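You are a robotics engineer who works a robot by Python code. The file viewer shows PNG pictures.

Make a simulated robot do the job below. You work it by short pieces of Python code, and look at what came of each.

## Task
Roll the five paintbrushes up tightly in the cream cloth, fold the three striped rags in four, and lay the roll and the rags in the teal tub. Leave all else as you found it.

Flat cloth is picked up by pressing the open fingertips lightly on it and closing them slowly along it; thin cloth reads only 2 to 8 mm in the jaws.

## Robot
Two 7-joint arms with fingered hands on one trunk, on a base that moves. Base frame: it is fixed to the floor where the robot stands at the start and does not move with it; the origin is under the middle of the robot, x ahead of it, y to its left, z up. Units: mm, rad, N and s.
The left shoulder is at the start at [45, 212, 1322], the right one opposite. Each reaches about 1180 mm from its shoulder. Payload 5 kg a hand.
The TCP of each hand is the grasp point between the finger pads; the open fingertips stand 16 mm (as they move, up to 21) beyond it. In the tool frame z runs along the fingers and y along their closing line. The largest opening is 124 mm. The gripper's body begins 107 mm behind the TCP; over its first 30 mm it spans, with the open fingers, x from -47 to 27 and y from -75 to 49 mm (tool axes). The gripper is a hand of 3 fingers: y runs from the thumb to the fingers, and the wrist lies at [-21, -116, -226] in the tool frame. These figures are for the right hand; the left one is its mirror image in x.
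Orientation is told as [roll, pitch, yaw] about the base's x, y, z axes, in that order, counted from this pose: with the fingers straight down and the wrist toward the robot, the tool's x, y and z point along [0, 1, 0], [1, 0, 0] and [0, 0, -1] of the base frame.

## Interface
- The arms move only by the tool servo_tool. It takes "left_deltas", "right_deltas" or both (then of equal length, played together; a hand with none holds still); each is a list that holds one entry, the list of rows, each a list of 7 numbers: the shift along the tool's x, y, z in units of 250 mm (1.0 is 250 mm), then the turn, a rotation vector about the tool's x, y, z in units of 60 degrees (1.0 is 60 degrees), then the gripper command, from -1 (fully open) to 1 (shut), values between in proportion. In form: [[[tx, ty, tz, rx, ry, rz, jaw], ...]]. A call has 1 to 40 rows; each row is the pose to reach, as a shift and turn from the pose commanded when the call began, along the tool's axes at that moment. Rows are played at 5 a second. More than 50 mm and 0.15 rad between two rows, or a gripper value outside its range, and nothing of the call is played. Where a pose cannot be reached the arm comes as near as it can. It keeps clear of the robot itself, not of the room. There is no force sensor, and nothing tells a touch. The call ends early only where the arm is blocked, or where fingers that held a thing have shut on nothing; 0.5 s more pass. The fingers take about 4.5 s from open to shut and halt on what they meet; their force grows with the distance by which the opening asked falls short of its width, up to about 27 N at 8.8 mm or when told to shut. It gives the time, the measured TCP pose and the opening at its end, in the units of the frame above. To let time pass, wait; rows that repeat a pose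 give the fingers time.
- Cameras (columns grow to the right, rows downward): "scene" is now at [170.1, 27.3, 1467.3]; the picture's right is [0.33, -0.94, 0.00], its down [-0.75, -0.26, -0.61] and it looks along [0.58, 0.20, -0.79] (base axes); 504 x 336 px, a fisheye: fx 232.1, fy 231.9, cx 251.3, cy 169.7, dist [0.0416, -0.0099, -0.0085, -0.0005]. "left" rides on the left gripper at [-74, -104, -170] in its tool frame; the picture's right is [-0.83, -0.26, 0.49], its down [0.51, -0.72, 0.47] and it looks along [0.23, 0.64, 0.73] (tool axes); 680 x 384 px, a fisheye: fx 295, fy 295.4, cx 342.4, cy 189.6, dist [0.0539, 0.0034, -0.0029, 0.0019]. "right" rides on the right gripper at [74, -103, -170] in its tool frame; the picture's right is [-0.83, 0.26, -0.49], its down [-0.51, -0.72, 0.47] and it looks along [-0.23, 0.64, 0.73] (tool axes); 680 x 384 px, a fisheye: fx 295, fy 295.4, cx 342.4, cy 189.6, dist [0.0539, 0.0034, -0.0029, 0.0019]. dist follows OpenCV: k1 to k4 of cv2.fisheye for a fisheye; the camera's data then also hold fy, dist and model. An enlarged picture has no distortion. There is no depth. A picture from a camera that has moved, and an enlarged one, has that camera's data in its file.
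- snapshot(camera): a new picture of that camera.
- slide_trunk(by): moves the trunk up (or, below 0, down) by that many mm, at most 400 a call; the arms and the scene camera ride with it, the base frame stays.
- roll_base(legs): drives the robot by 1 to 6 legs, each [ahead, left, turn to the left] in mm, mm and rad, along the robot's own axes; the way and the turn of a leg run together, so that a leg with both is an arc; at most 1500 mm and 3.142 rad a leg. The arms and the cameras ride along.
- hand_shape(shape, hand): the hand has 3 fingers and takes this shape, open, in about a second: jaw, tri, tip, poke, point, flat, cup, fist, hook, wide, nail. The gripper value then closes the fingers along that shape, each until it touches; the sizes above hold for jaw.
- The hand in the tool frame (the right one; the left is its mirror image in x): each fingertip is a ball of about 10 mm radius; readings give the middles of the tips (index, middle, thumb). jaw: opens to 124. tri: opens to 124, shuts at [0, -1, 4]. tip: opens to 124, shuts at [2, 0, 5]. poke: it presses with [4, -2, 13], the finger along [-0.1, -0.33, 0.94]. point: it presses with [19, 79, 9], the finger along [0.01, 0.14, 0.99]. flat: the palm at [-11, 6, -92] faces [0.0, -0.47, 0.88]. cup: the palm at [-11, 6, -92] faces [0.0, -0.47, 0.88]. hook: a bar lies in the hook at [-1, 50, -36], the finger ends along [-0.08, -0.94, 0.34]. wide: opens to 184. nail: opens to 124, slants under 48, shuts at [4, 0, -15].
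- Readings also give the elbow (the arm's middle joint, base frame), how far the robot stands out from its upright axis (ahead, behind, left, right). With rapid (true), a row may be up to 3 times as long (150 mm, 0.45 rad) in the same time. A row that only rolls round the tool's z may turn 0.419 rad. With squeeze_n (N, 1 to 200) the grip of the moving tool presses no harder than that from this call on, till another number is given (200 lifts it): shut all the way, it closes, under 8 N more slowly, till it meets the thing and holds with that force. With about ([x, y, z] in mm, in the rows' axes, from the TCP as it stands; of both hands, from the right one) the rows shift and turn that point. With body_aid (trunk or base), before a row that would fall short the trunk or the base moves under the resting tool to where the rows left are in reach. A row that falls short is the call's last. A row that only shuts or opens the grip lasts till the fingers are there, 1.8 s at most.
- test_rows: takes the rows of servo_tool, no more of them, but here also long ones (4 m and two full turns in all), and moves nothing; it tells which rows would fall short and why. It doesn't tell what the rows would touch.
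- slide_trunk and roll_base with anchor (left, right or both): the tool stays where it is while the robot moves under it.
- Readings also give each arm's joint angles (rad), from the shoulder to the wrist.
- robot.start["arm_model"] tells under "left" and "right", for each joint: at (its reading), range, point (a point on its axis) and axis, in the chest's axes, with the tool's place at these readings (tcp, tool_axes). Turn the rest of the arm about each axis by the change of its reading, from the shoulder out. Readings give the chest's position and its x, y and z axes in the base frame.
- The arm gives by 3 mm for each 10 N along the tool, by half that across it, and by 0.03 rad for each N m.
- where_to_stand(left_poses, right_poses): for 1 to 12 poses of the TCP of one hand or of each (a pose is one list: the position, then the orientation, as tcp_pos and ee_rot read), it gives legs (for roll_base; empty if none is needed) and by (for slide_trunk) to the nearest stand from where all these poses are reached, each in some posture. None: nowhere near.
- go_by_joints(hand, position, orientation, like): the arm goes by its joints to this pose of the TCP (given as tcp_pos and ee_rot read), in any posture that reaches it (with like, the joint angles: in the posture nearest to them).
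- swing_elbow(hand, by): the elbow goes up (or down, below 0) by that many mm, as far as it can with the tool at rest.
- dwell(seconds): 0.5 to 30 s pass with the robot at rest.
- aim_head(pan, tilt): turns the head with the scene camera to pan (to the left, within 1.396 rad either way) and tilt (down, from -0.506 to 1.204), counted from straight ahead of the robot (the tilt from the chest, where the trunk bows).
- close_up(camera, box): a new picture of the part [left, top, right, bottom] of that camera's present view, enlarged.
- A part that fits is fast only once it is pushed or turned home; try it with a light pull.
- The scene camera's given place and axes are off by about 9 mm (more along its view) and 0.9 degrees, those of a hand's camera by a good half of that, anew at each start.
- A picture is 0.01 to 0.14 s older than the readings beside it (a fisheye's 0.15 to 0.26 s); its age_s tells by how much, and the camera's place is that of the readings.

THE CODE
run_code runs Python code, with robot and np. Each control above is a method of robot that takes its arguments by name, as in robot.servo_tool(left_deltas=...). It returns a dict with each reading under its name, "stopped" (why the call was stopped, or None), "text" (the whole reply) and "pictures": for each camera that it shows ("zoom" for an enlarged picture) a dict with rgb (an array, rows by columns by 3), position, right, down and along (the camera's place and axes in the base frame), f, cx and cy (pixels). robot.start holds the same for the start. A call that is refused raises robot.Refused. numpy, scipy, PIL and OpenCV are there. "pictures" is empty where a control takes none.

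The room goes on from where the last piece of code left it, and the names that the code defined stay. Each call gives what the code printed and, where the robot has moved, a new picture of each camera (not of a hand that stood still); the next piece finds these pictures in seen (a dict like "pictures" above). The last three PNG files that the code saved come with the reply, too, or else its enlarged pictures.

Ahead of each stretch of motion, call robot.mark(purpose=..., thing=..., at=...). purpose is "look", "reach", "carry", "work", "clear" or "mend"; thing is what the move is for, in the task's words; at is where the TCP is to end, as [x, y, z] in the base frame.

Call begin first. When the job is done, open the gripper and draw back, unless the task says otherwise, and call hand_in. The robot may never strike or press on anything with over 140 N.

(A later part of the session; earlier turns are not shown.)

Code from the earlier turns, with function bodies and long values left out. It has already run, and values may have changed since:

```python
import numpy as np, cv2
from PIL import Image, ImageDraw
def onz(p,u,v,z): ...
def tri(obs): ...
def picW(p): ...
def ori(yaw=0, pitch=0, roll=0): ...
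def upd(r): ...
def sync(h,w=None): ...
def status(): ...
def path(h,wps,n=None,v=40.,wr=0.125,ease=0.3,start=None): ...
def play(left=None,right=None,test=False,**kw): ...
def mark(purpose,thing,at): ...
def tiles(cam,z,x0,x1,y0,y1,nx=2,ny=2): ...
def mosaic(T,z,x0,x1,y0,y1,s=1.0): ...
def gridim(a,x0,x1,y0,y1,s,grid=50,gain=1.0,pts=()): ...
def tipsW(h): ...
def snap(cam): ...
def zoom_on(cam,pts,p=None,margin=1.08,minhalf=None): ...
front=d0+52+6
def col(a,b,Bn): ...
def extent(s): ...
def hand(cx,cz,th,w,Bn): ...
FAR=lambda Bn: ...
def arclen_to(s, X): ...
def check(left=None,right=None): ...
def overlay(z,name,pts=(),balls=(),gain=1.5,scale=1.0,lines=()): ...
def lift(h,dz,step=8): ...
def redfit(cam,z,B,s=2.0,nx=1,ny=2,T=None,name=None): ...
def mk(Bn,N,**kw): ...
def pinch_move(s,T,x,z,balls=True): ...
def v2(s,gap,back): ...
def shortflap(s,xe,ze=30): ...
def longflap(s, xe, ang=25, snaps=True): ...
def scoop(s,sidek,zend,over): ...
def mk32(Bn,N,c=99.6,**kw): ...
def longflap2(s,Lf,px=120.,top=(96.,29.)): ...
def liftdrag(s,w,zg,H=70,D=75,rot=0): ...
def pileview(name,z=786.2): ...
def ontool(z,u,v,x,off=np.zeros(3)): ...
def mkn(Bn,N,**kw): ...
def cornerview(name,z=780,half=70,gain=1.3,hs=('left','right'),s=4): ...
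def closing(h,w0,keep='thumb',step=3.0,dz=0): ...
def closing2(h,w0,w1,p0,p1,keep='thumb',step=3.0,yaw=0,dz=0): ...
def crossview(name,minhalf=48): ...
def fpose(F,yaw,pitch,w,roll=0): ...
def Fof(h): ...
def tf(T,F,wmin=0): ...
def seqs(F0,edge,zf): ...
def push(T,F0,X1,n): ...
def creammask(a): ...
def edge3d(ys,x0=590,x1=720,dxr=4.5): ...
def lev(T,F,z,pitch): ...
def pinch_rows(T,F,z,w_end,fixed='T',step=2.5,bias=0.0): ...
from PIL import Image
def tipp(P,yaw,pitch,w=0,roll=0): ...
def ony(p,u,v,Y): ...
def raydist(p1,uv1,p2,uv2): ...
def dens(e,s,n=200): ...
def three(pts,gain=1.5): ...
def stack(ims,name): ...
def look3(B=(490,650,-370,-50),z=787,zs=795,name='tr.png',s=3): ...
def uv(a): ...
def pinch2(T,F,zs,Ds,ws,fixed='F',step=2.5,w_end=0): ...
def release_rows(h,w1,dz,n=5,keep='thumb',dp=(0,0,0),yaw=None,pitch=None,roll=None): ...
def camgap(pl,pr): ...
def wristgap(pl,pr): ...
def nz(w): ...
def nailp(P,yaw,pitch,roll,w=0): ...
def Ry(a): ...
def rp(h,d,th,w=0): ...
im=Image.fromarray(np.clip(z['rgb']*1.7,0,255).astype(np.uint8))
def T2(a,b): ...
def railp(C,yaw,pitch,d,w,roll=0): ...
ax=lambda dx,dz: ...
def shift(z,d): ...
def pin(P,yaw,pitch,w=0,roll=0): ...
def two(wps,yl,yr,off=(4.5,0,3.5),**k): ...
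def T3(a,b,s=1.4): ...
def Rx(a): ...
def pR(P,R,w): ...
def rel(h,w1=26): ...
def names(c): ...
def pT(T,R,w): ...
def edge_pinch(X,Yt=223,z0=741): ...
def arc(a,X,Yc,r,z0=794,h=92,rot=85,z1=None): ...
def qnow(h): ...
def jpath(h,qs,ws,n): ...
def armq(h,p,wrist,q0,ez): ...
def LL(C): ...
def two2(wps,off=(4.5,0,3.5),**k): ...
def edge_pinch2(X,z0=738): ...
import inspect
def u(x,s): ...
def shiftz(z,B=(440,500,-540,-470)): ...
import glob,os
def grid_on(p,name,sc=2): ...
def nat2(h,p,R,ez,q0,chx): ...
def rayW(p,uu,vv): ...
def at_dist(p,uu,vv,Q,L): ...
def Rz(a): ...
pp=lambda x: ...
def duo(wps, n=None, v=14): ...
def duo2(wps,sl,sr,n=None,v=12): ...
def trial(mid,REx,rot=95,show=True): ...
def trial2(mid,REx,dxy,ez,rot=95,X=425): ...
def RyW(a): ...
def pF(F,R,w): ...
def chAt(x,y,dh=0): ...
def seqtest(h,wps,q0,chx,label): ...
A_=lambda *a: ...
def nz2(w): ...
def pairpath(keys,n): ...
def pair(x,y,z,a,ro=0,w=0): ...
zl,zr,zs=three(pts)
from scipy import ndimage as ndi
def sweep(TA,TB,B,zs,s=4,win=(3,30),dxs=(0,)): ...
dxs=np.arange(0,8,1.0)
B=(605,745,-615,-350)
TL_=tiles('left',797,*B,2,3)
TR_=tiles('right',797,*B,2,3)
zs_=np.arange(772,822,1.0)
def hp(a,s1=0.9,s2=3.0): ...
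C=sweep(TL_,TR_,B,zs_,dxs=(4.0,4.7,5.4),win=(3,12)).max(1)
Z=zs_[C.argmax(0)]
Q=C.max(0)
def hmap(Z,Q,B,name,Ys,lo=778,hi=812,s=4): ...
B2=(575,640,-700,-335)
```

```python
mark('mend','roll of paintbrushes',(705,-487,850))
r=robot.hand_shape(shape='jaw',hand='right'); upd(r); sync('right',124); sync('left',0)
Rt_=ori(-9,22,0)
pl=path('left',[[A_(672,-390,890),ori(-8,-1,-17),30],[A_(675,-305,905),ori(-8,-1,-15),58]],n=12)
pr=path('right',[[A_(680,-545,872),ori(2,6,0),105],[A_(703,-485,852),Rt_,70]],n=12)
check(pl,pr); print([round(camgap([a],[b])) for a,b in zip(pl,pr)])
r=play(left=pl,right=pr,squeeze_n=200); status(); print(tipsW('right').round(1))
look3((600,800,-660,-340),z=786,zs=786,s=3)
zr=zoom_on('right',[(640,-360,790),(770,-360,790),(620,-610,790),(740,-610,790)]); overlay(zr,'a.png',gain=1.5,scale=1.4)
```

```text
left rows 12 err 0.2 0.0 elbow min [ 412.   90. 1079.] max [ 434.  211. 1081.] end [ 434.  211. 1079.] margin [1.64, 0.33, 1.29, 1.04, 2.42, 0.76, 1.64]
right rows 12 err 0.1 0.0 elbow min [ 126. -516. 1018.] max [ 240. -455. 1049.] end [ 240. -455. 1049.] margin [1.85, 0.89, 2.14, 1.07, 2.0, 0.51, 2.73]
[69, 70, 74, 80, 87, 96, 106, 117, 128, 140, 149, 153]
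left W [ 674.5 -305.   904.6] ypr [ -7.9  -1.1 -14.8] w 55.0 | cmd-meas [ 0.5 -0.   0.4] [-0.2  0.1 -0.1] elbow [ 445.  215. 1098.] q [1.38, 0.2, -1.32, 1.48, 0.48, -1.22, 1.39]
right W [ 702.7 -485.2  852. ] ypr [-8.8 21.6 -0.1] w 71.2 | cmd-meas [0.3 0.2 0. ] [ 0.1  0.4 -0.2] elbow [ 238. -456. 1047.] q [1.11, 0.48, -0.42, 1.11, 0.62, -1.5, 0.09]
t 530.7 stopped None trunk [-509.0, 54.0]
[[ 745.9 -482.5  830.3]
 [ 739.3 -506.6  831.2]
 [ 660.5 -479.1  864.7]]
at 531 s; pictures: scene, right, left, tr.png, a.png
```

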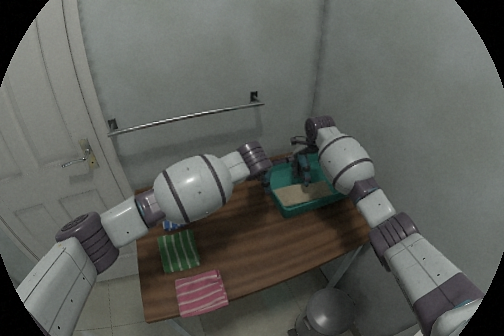

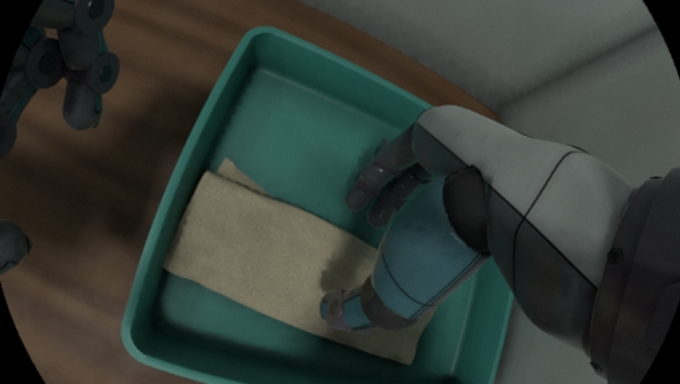

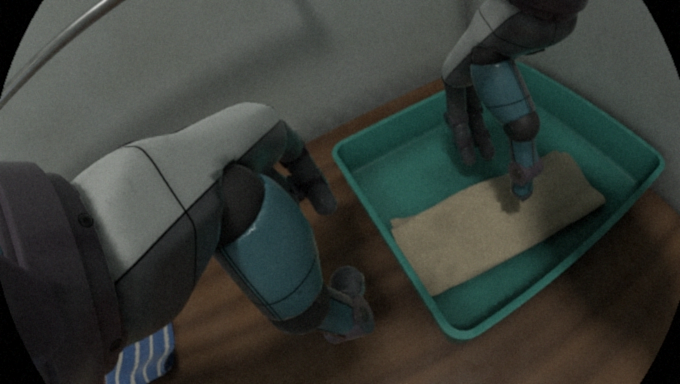

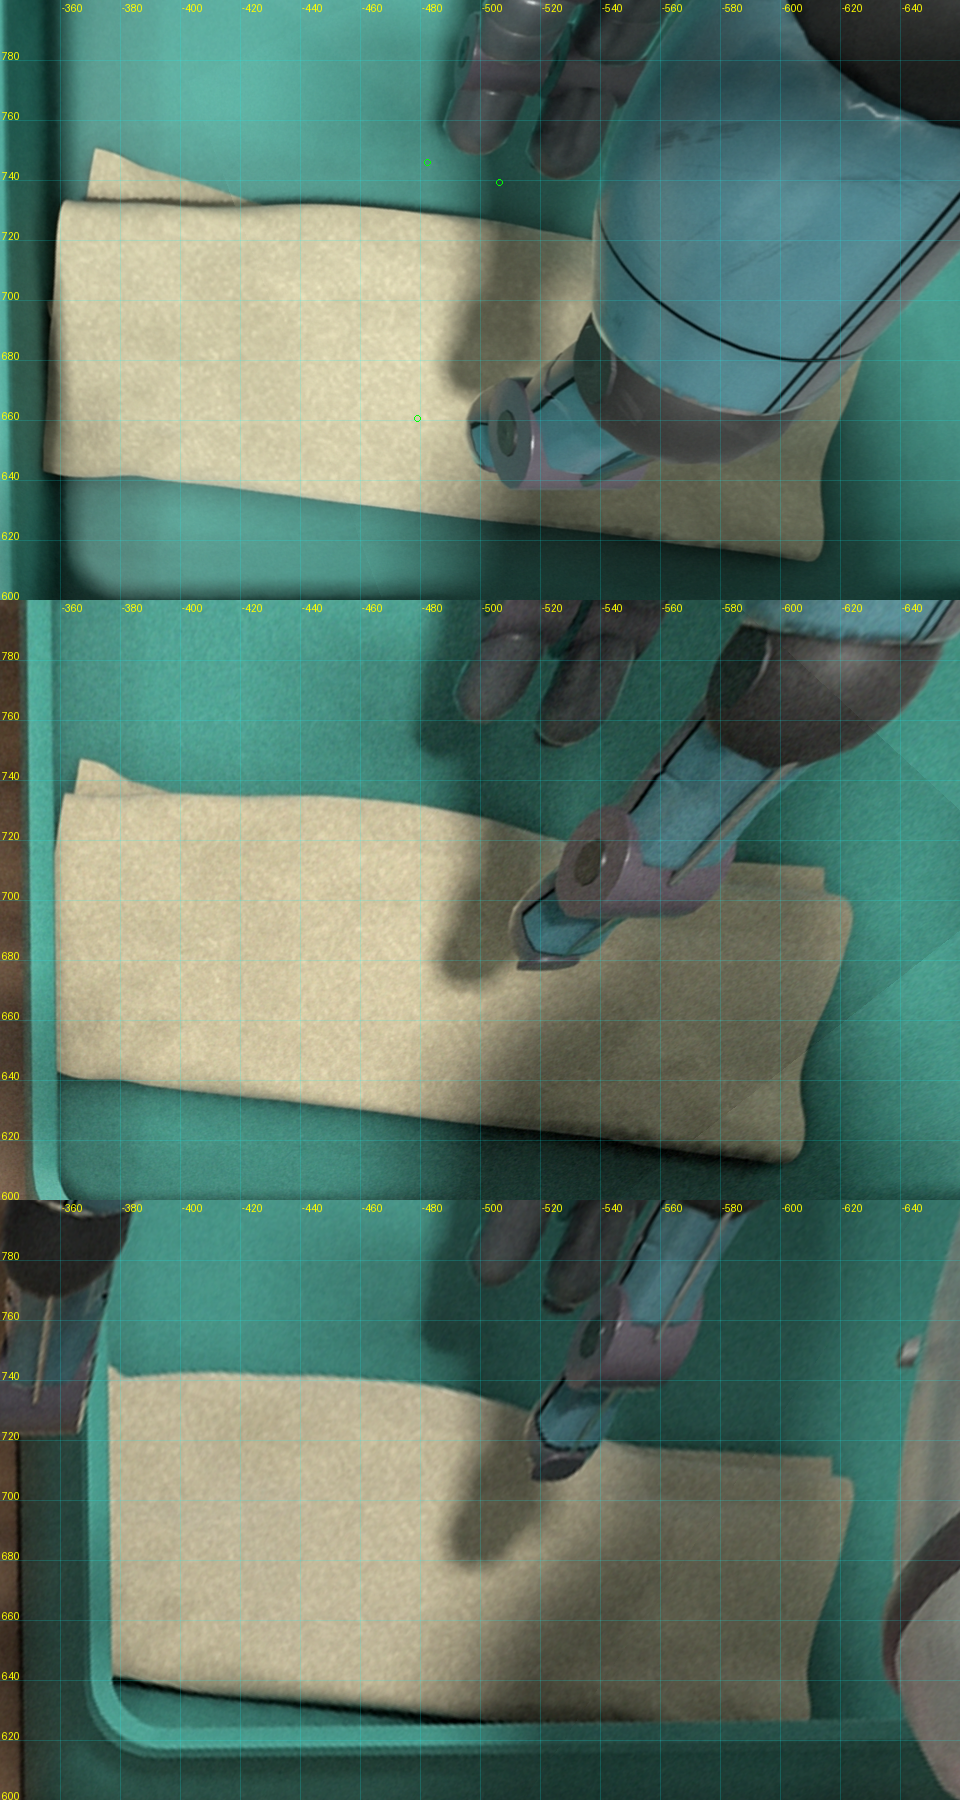

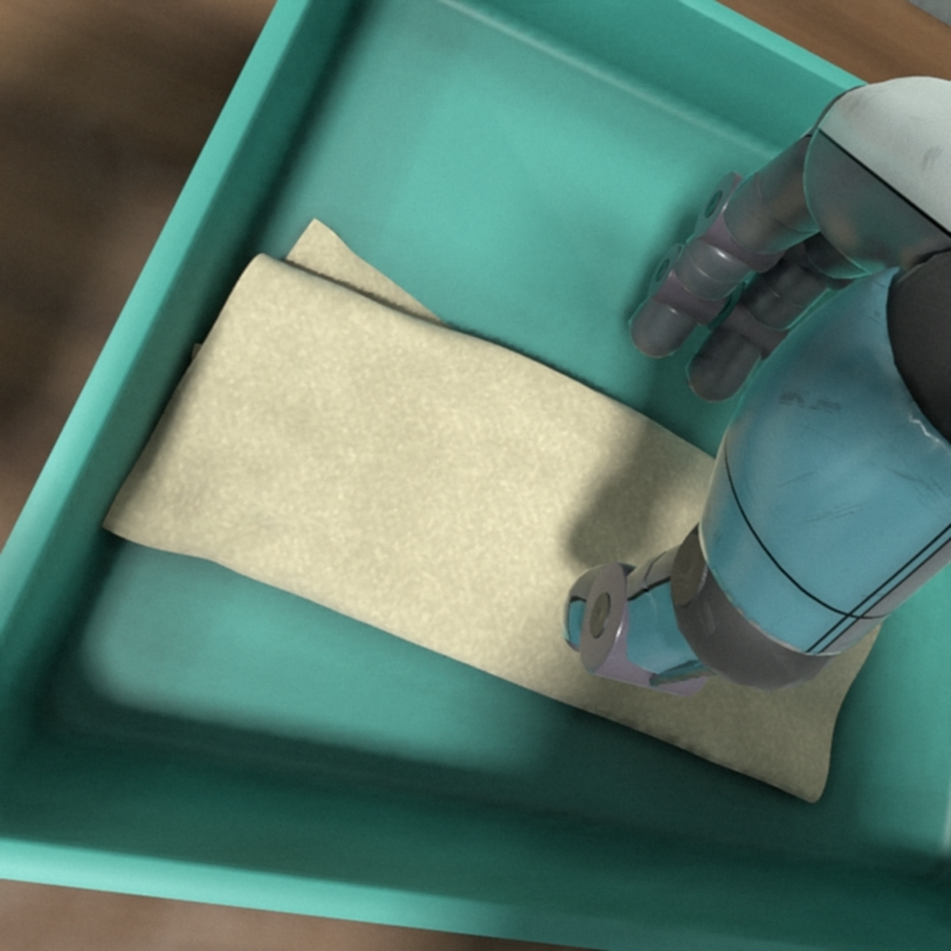

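```python
p0_=picW(robot.start['pictures']['right']); c_=[onz(p0_,x/2,y/2,780) for x,y in ((70,170),(453,296),(347,748))]; print(np.round(c_),np.linalg.norm(c_[0]-c_[1]),np.linalg.norm(c_[1]-c_[2]))
pts=[(640,-350,790),(760,-350,790),(640,-470,790),(760,-470,790)]
zl=zoom_on('left',pts); zr=zoom_on('right',pts); overlay(zl,'b.png',gain=1.6,scale=1.4); overlay(zr,'c.png',gain=1.6,scale=1.4)
B=(610,760,-520,-350)
TL_=tiles('left',797,*B,2,2); TR_=tiles('right',797,*B,2,2)
zs_=np.arange(776,822,0.75)
def sweep2(TA,TB,B,zs,offs,s=4,win=(3,10)):
    C=[]
    for z in zs:
        a=hp(mosaic(TA,z,*B,s)); b=hp(mosaic(TB,z,*B,s)); cs=[]
        for dx,dy in offs:
            bb=ndi.shift(b,(dx*s,dy*s),order=1); sg=(win[0]*s/2,win[1]*s/2)
            cs.append(ndi.gaussian_filter(a*bb,sg)/np.sqrt(ndi.gaussian_filter(a*a,sg)*ndi.gaussian_filter(bb*bb,sg)+1e-6))
        C.append(cs)
    return np.array(C)
offs=[(dx,0) for dx in np.arange(-2,9,0.7)]
C=sweep2(TL_,TR_,B,zs_,offs); sc=C.max(0)[:,150:450,120:480].mean((1,2)); print(np.round(sc,2)); k=int(sc.argmax()); print(offs[k])
Cb=C[:,max(k-1,0):k+2].max(1); Z=zs_[Cb.argmax(0)]; Q=Cb.max(0)
hmap(Z,Q,B,'a.png',(-375,-395,-415,-435,-455,-475,-490),lo=784,hi=818)
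```

```text
[[ 671. -327.  780.]
 [ 393. -333.  780.]
 [ 388.  -72.  780.]] 277.40381674508325 260.7565381717733
[0.2 0.2 0.2 0.2 0.2 0.2 0.2 0.2 0.2 0.2 0.2 0.2 0.2 0.2 0.2 0.2]
(np.float64(7.1), 0)
at 531 s; pictures: b.png, c.png, a.png
```

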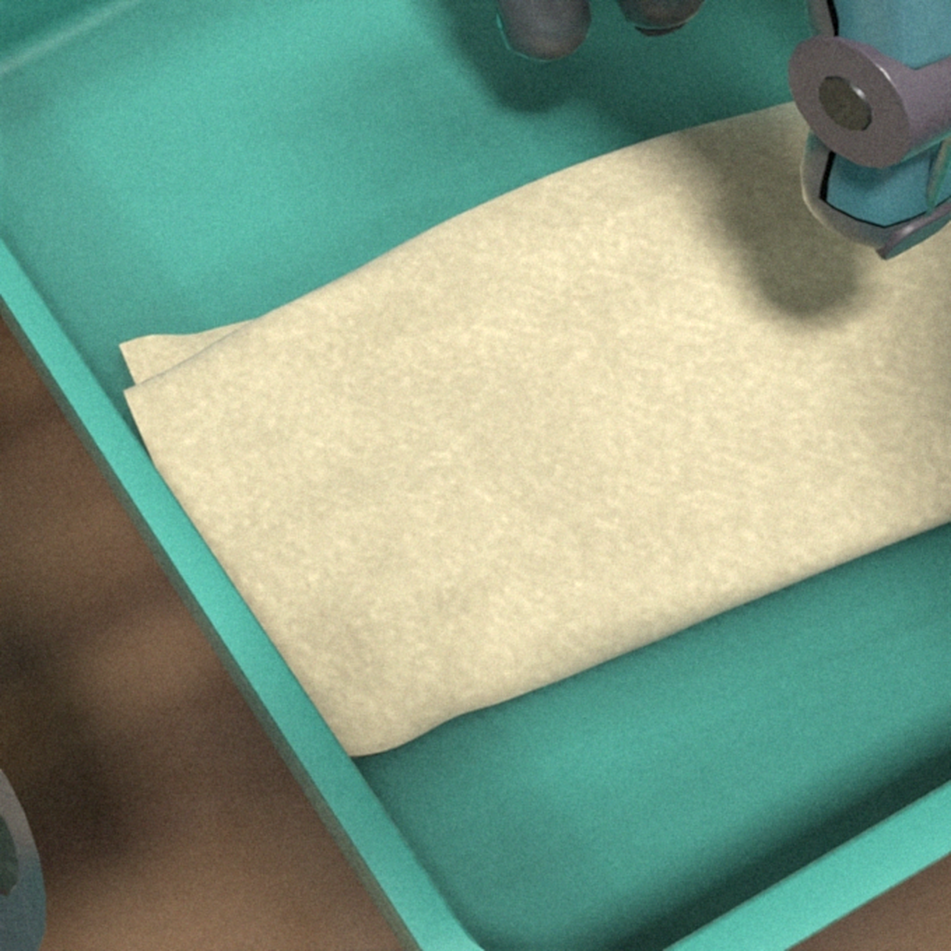

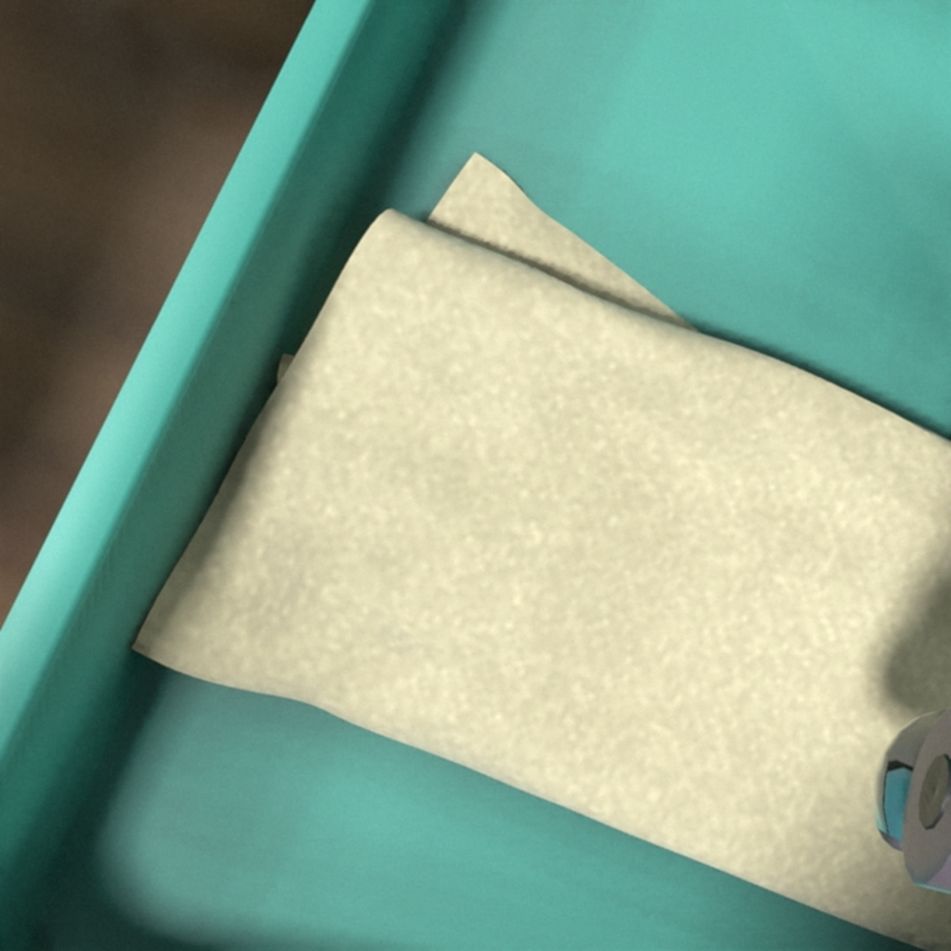

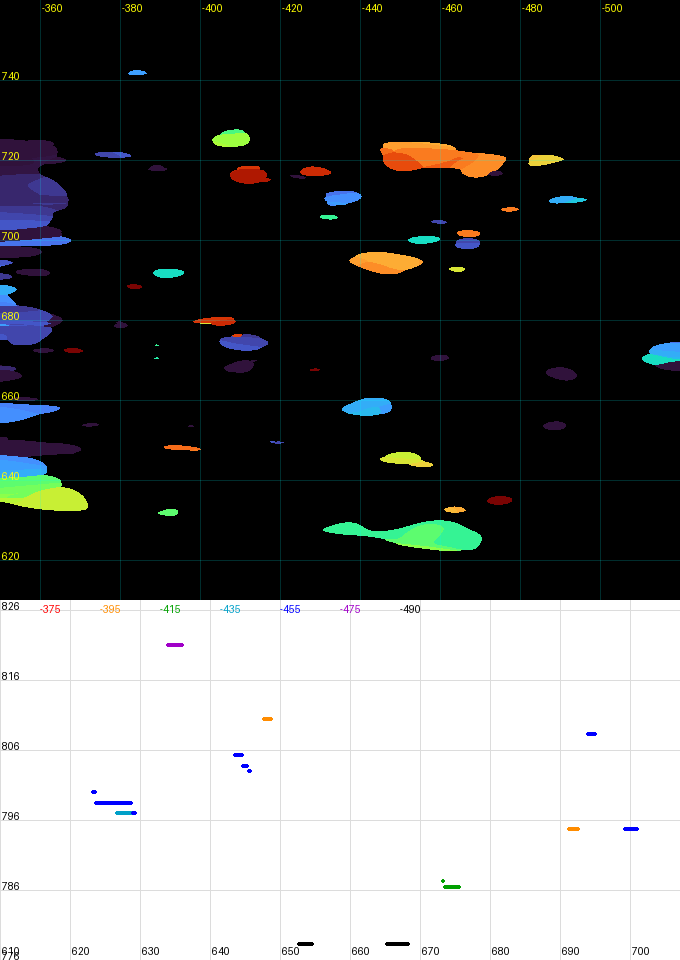

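```python
a_=onz(zl,u(119,1.4),u(345,1.4),786); b_=onz(zr,u(476,1.4),u(152,1.4),786); print(a_,b_); d_=b_-a_
offs=[(d_[0]+t*0.66,d_[1]-t*-0.75) for t in np.arange(-2.4,2.5,0.6)]
offs=[(o[0],o[1]) for o in offs]
C=sweep2(TL_,TR_,B,zs_,offs); sc=C.max(0)[:,150:450,120:480].mean((1,2)); print(np.round(sc*100)); k=int(sc.argmax()); print(offs[k])
Cb=C[:,max(k-1,0):k+2].max(1); Z=zs_[Cb.argmax(0)]; Q=Cb.max(0)
hmap(Z,Q,B,'a.png',(-375,-395,-415,-435,-455,-475,-490),lo=784,hi=818)
```

```text
[ 746.9 -366.9  786. ] [ 750.6 -371.9  786. ]
[22. 27. 55. 57. 29. 22. 21. 22. 22.]
(np.float64(3.2781005272674557), np.float64(-5.4405497553897355))
at 531 s; pictures: a.png
```

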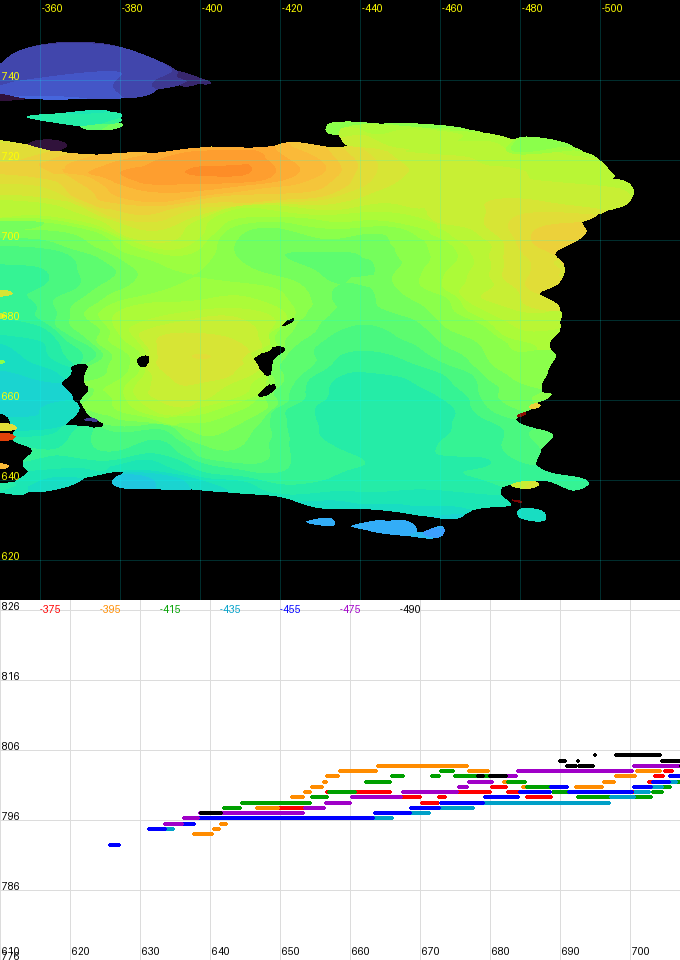

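```python
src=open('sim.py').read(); print(src[:2600])
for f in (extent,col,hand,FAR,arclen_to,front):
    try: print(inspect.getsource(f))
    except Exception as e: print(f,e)
print(len(os.listdir('pics')),sorted(os.listdir('pics'))[:6]); print(os.cpu_count()); import shutil; print(shutil.which('gcc'),shutil.which('cc'))
try:
    import numba; print('numba')
except Exception as e: print(e)
```

```text

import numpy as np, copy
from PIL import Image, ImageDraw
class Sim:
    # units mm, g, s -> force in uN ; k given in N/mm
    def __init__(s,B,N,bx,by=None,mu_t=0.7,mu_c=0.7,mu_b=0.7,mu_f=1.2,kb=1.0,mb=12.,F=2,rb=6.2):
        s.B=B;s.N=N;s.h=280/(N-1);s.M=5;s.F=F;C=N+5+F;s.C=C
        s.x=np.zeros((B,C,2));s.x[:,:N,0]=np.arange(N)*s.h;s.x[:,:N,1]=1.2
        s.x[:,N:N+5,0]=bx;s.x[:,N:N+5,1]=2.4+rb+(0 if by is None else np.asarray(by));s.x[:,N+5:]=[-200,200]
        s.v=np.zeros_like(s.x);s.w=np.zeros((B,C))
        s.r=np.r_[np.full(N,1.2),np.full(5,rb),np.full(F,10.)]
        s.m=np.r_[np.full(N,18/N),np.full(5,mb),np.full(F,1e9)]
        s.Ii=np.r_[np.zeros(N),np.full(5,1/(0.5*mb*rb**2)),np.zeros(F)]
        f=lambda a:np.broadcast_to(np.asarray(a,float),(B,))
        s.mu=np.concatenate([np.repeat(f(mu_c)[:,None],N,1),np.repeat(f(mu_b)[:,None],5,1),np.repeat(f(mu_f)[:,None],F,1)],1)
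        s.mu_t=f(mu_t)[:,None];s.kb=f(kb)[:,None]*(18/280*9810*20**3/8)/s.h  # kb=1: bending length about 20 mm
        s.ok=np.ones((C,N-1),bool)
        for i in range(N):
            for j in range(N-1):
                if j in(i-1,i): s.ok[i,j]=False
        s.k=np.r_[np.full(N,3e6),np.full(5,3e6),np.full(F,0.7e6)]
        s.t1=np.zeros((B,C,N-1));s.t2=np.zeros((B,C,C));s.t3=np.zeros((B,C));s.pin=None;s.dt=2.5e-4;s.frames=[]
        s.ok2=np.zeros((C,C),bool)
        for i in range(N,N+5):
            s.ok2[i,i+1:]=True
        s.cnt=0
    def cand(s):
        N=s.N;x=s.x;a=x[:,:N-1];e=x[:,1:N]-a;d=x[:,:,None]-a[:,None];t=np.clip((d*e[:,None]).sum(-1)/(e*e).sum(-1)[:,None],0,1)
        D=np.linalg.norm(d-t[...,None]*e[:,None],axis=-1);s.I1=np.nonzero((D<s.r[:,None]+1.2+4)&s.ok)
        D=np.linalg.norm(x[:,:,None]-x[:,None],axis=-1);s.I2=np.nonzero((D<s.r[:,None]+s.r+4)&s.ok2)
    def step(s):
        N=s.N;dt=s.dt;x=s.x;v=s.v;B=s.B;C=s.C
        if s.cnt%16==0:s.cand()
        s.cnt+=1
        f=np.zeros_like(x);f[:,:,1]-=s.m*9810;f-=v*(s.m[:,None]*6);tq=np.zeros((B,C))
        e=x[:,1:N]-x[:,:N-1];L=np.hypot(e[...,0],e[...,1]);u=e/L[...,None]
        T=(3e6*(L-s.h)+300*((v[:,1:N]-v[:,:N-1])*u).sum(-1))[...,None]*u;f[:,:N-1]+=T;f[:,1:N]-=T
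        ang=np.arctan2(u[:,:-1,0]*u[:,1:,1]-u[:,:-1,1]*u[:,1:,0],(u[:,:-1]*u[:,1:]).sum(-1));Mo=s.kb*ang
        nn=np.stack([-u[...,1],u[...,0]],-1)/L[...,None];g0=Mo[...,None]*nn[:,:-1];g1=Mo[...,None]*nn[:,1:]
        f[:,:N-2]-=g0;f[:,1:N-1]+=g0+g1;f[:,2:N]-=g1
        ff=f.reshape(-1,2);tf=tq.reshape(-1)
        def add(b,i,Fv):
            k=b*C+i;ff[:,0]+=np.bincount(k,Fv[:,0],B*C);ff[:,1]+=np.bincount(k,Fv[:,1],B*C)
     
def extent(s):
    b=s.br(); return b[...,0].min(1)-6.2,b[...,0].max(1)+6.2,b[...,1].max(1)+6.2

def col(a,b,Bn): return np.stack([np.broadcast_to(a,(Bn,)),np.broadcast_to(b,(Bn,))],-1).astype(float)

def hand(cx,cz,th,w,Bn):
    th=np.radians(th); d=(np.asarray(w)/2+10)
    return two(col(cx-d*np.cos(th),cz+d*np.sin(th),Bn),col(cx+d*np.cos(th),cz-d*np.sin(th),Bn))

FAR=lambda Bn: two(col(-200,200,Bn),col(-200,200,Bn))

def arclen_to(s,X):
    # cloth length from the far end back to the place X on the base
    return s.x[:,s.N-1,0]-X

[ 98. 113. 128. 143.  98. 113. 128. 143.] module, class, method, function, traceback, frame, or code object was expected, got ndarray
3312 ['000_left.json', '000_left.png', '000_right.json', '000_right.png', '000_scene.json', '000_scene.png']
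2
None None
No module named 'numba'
at 531 s; pictures: none, as the robot has not moved
```

```python
import inspect
status()
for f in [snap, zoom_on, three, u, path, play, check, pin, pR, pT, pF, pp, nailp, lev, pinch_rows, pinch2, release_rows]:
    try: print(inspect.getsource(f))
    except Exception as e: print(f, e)
```

```text
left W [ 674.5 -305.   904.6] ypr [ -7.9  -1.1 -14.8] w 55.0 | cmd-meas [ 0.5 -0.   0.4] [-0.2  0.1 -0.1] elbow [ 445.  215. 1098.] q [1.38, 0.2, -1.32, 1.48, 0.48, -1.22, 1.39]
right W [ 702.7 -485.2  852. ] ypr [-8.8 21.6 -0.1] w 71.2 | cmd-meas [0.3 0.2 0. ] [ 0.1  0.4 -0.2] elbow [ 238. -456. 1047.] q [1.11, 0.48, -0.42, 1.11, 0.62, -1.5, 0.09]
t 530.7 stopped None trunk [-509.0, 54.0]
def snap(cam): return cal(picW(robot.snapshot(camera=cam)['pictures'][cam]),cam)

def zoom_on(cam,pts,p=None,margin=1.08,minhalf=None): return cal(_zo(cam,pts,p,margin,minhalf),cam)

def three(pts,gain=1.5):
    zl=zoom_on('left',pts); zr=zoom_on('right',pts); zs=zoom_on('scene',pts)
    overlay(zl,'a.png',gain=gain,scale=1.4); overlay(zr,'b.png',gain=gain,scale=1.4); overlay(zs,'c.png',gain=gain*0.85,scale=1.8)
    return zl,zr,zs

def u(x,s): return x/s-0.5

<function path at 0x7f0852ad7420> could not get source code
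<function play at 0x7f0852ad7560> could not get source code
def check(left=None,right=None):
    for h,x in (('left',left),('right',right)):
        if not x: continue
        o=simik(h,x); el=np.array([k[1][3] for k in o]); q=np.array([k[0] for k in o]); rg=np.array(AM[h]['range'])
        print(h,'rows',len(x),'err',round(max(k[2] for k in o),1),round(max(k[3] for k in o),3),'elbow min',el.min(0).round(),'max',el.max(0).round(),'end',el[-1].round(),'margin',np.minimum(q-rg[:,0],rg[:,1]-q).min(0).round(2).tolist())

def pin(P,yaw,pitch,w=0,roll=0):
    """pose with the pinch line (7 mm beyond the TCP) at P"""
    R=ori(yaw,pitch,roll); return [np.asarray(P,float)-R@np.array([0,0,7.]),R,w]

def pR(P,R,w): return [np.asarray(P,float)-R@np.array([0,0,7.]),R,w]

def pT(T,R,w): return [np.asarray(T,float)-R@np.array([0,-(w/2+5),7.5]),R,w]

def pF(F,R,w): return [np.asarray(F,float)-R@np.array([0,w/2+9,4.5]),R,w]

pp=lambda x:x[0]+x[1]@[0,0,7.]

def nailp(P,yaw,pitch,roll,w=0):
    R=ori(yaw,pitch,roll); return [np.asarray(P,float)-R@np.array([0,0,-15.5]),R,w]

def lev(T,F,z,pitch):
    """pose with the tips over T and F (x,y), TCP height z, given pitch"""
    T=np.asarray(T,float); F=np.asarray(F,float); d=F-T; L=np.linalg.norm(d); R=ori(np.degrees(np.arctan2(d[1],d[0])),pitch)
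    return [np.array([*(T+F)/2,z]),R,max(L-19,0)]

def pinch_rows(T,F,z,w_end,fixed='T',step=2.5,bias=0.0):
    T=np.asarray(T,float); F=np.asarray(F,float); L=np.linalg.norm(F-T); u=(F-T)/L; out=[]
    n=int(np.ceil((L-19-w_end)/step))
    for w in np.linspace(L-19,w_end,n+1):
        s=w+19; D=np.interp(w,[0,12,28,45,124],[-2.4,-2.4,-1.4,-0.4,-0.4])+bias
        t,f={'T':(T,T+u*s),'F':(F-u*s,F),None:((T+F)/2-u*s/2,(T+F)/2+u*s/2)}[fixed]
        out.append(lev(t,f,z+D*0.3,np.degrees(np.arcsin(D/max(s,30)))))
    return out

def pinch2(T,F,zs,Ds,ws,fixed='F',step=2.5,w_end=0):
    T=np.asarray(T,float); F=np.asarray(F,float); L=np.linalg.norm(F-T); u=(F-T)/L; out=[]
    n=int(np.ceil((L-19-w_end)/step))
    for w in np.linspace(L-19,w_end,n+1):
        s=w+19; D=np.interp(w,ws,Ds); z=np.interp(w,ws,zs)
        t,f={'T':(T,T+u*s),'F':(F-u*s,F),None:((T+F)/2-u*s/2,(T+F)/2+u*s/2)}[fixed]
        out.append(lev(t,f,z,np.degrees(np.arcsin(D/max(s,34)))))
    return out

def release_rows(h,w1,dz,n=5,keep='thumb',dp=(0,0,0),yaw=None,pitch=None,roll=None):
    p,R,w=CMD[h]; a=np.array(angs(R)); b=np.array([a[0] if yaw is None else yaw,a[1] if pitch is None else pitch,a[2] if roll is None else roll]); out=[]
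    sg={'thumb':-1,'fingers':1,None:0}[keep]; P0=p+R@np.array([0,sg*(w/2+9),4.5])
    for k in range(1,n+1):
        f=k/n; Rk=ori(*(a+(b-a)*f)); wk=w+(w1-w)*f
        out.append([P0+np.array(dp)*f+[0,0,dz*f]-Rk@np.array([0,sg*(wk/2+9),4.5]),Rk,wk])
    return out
at 531 s; pictures: none, as the robot has not moved
```

```python
pts=A_([[600,-340,785],[770,-340,785],[770,-630,785],[590,-630,785]]) if False else np.array([[600,-340,785],[770,-340,785],[770,-630,785],[590,-630,785]],float)
zl,zr,zs=three(pts)
```

```text
at 531 s; pictures: a.png, b.png, c.png
```

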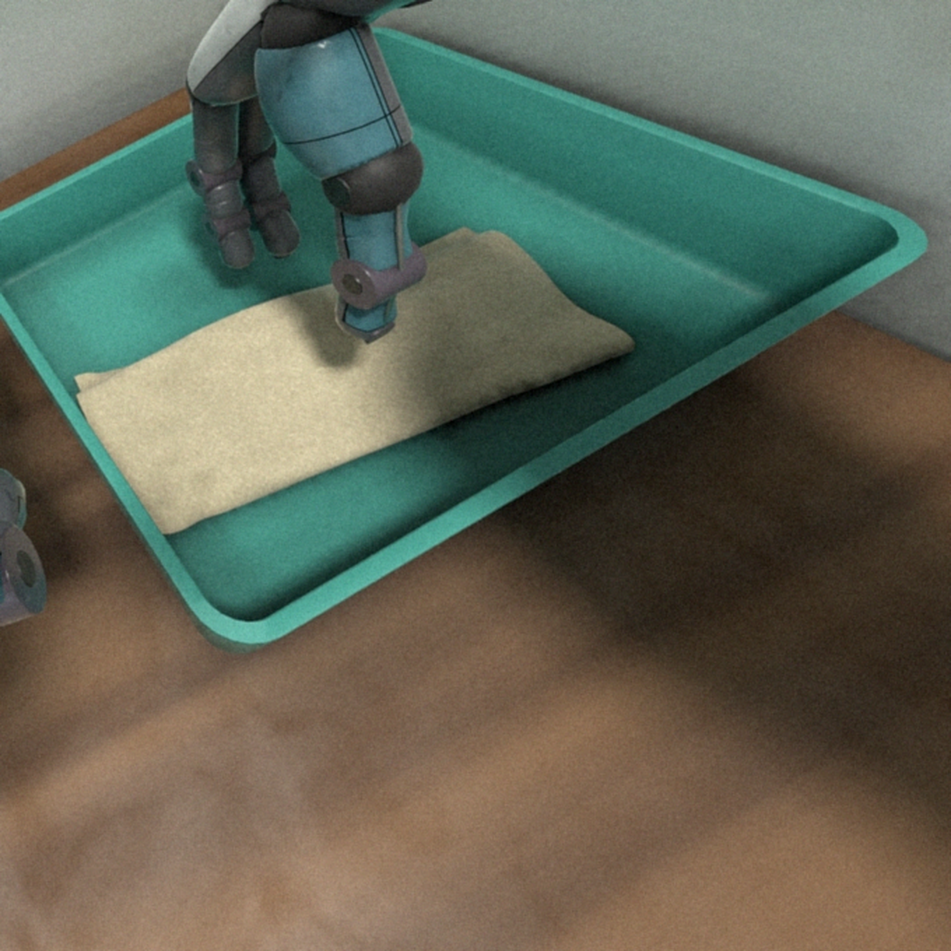

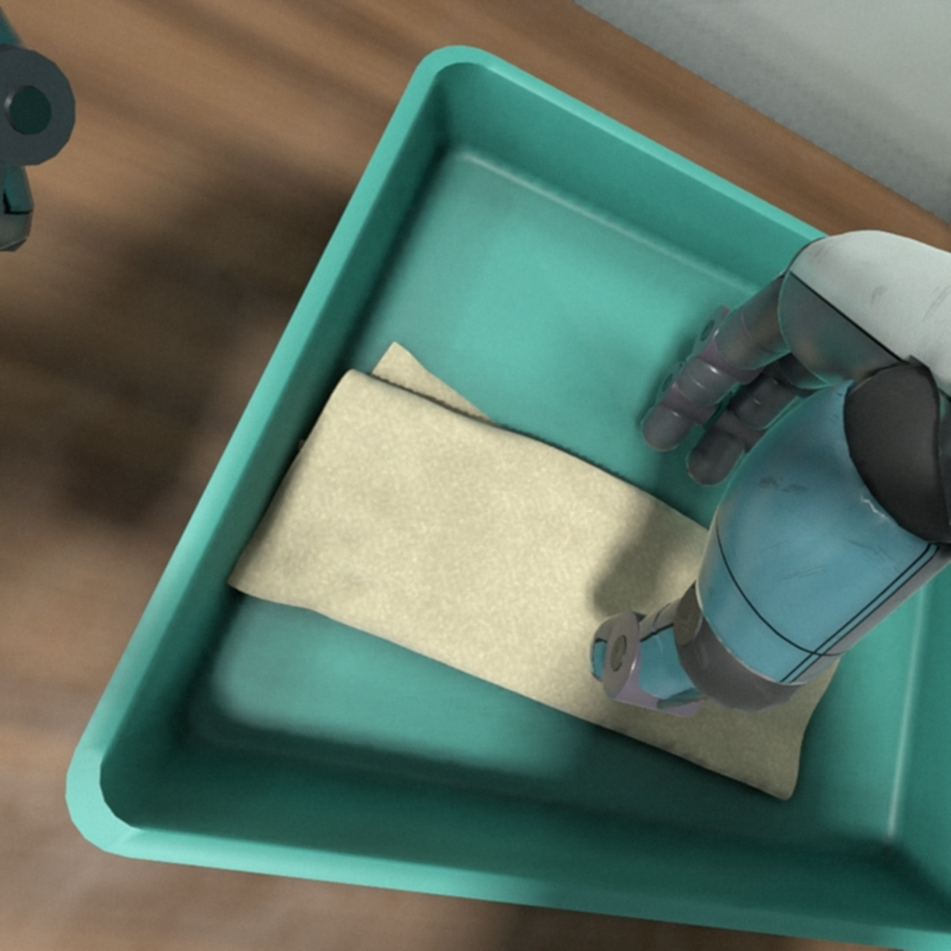

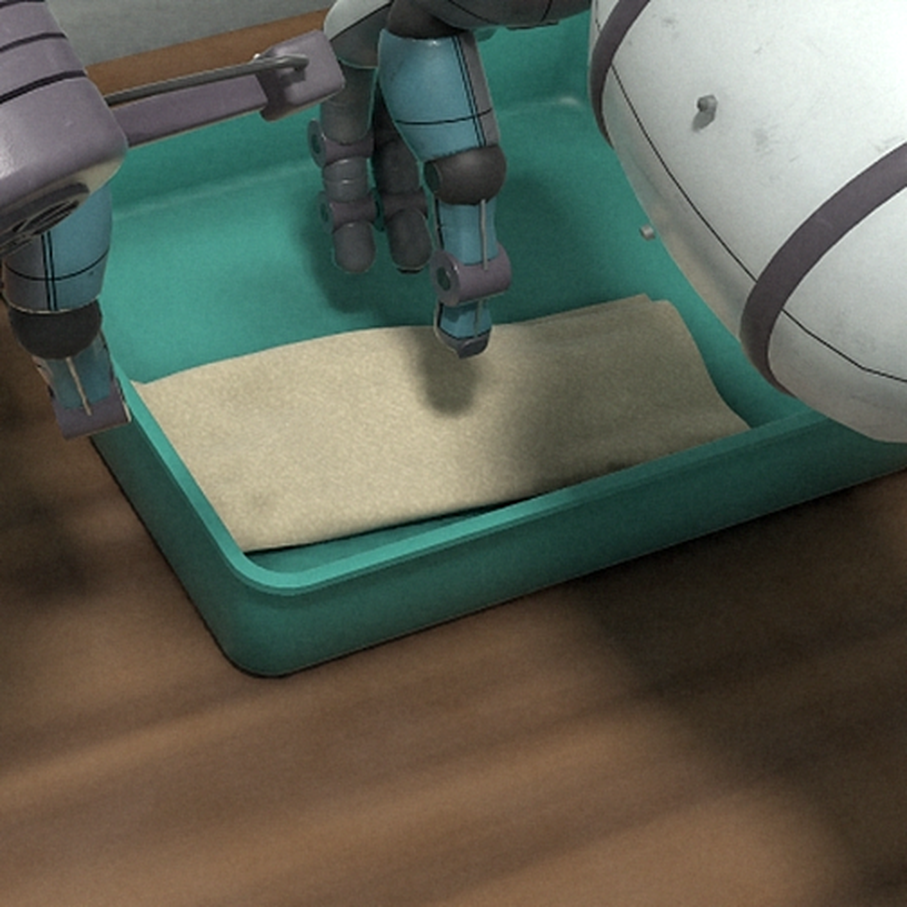

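```python
import os
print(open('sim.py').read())
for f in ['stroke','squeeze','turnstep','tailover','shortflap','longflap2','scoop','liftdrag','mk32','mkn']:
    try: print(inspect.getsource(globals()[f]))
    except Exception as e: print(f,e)
print(sorted(os.listdir('.')))
```

```text
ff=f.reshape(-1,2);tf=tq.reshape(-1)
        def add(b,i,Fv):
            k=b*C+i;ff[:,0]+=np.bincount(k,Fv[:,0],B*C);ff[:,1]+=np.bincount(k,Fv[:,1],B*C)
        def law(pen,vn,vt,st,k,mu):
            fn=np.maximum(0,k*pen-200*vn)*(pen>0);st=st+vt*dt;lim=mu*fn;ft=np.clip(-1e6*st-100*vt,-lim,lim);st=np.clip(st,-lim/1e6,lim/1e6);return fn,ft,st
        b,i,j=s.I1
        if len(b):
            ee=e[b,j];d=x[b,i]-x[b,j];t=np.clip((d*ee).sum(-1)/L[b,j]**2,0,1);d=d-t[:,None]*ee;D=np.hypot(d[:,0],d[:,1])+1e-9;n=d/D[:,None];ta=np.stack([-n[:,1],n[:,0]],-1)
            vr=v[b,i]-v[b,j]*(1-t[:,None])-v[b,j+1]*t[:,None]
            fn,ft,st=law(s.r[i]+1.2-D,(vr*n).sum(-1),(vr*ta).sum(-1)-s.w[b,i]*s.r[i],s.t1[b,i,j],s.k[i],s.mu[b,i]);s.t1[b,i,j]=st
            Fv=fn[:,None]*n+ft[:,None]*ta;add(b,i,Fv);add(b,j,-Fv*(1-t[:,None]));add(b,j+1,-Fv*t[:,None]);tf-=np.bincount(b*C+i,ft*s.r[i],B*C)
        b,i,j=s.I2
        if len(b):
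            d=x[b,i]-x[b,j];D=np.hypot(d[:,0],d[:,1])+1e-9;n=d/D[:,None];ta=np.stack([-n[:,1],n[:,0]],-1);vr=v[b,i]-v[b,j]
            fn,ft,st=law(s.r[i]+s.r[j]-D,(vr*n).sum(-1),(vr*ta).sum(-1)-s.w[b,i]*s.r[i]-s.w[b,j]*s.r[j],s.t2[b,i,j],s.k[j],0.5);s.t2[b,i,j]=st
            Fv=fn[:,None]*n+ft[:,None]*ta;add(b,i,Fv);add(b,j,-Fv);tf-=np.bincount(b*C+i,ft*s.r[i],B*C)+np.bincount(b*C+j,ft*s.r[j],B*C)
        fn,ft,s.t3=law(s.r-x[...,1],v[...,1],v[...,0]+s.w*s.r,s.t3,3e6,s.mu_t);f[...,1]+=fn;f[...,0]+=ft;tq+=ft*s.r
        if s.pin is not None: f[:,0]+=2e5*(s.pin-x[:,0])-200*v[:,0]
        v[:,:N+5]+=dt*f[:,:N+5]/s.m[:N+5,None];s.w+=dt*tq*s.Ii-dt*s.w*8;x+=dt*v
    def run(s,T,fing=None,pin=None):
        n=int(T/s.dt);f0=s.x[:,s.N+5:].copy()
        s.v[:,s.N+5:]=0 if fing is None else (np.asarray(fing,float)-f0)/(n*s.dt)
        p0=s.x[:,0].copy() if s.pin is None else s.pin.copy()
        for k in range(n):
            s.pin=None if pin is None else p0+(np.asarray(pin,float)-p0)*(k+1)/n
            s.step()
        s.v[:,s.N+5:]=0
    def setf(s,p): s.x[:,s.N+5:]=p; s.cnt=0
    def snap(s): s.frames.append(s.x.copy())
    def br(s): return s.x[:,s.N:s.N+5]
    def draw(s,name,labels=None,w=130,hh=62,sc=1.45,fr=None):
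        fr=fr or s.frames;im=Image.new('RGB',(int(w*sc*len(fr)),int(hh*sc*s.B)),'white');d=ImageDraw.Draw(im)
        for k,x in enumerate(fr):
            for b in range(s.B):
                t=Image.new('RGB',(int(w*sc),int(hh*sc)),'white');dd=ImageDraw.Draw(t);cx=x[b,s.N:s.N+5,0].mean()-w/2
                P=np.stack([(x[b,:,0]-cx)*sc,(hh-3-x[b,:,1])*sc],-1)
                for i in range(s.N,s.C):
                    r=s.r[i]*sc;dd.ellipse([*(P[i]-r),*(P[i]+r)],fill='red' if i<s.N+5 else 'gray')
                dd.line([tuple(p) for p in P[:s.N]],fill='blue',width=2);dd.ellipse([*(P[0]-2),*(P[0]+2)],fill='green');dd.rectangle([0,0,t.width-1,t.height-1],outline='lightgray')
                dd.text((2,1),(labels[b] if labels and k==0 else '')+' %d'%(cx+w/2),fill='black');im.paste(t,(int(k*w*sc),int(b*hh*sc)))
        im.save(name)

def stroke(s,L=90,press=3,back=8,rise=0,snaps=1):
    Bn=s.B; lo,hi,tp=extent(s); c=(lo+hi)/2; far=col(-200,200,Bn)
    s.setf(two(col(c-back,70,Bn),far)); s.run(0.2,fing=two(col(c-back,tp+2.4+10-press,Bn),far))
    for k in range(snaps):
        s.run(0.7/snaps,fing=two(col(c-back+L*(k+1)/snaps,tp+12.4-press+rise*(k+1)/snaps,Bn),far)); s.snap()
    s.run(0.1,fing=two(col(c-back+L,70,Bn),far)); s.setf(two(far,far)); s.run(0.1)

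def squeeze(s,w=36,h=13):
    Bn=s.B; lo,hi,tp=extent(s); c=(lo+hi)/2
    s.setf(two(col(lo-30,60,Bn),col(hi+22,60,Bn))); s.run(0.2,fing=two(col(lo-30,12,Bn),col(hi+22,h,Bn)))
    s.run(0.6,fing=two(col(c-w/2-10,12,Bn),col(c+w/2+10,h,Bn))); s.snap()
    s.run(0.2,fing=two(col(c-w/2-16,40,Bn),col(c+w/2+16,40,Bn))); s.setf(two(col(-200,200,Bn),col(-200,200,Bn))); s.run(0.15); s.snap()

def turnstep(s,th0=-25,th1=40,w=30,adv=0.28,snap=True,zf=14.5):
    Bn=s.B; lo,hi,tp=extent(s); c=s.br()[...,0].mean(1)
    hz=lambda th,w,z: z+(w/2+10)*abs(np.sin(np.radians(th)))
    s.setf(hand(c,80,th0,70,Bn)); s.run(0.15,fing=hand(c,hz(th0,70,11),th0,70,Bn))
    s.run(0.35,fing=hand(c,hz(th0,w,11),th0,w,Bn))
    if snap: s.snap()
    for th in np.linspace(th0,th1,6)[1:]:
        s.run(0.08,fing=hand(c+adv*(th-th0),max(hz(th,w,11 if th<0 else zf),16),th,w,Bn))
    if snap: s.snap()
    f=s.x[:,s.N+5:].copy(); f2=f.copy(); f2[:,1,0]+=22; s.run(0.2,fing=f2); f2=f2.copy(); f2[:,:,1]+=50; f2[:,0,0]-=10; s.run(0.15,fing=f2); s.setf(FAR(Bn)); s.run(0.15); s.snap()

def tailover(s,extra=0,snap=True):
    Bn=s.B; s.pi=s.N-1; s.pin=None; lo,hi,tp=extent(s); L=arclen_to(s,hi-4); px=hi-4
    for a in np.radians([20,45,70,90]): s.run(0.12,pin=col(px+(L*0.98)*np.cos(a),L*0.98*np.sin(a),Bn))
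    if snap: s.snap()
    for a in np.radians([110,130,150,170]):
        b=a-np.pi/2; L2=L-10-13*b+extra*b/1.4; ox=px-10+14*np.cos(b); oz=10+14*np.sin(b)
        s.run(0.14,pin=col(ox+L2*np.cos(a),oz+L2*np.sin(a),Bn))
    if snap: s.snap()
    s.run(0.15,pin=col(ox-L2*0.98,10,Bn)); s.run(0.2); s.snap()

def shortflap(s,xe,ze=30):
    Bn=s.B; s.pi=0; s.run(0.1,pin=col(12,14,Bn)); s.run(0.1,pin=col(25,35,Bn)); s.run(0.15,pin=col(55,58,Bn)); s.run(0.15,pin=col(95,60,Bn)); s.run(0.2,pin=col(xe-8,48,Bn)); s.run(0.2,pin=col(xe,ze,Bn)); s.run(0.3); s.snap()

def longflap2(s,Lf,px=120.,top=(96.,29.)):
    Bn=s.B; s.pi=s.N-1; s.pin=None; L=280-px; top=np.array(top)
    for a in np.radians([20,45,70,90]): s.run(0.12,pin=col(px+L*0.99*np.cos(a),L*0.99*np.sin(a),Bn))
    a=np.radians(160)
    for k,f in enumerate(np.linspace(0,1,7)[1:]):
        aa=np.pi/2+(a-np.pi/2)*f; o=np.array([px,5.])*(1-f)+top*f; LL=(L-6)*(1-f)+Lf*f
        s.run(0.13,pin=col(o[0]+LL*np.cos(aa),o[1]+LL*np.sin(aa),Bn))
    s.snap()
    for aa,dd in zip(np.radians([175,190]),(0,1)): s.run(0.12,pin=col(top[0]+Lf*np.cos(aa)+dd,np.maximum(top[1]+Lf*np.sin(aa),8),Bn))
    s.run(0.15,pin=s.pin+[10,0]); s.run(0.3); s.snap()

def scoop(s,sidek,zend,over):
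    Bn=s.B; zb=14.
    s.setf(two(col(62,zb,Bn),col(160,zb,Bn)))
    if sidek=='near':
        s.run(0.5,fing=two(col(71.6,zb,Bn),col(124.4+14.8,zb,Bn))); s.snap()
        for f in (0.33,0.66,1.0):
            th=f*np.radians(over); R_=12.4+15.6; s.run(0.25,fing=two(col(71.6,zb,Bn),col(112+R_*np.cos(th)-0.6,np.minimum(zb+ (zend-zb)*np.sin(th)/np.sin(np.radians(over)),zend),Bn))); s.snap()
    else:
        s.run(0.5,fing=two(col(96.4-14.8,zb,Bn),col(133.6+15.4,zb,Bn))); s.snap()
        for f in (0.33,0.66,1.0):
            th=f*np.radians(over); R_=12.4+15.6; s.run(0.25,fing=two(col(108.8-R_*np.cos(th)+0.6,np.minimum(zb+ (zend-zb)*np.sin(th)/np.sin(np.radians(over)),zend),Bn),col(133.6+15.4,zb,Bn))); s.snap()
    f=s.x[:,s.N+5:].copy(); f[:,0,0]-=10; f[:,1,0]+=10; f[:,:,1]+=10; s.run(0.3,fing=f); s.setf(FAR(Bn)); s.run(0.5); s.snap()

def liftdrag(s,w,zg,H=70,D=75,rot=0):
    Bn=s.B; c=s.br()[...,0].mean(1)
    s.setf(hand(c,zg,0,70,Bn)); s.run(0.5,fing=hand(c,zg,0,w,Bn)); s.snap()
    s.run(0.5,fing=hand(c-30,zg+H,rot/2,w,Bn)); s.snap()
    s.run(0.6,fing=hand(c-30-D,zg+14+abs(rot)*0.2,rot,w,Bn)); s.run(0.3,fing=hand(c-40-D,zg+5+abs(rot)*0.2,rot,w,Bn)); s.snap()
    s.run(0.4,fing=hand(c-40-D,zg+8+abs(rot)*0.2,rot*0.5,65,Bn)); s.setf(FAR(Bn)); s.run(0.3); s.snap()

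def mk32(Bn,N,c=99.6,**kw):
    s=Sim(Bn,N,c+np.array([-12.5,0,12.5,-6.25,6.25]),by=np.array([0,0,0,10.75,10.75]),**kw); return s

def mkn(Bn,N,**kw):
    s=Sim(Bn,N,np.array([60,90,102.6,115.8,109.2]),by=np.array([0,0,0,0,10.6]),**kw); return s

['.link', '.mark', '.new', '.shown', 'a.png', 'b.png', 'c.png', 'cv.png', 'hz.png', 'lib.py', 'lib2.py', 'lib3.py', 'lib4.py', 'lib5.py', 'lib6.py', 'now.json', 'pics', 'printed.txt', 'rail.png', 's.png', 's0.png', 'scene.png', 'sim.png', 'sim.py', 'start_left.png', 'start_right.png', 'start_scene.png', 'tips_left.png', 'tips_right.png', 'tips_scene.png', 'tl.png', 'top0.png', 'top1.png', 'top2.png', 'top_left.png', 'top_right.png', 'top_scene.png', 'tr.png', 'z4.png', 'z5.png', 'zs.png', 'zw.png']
at 531 s; pictures: none, as the robot has not moved
```

```python
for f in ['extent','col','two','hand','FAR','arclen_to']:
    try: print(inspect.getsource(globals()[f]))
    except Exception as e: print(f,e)
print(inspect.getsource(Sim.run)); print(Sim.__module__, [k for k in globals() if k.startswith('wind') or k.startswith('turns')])
import multiprocessing; print(multiprocessing.cpu_count())
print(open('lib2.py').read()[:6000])
```

```text
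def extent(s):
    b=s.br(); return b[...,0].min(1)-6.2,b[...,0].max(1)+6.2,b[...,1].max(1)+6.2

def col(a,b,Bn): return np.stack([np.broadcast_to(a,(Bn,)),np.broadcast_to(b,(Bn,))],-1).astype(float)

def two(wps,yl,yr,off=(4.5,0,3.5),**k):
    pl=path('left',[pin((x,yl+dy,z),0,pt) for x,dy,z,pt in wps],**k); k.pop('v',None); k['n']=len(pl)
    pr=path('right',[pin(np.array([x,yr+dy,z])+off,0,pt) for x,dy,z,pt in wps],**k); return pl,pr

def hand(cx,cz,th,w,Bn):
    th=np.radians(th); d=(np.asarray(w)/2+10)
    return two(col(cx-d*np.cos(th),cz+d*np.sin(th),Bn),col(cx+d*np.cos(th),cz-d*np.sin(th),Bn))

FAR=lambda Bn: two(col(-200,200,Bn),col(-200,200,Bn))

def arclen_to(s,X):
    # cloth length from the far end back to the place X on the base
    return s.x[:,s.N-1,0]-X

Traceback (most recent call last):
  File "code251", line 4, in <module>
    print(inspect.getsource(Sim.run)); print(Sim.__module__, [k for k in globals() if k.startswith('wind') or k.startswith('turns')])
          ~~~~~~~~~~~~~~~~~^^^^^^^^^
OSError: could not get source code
at 531 s; pictures: none, as the robot has not moved
```

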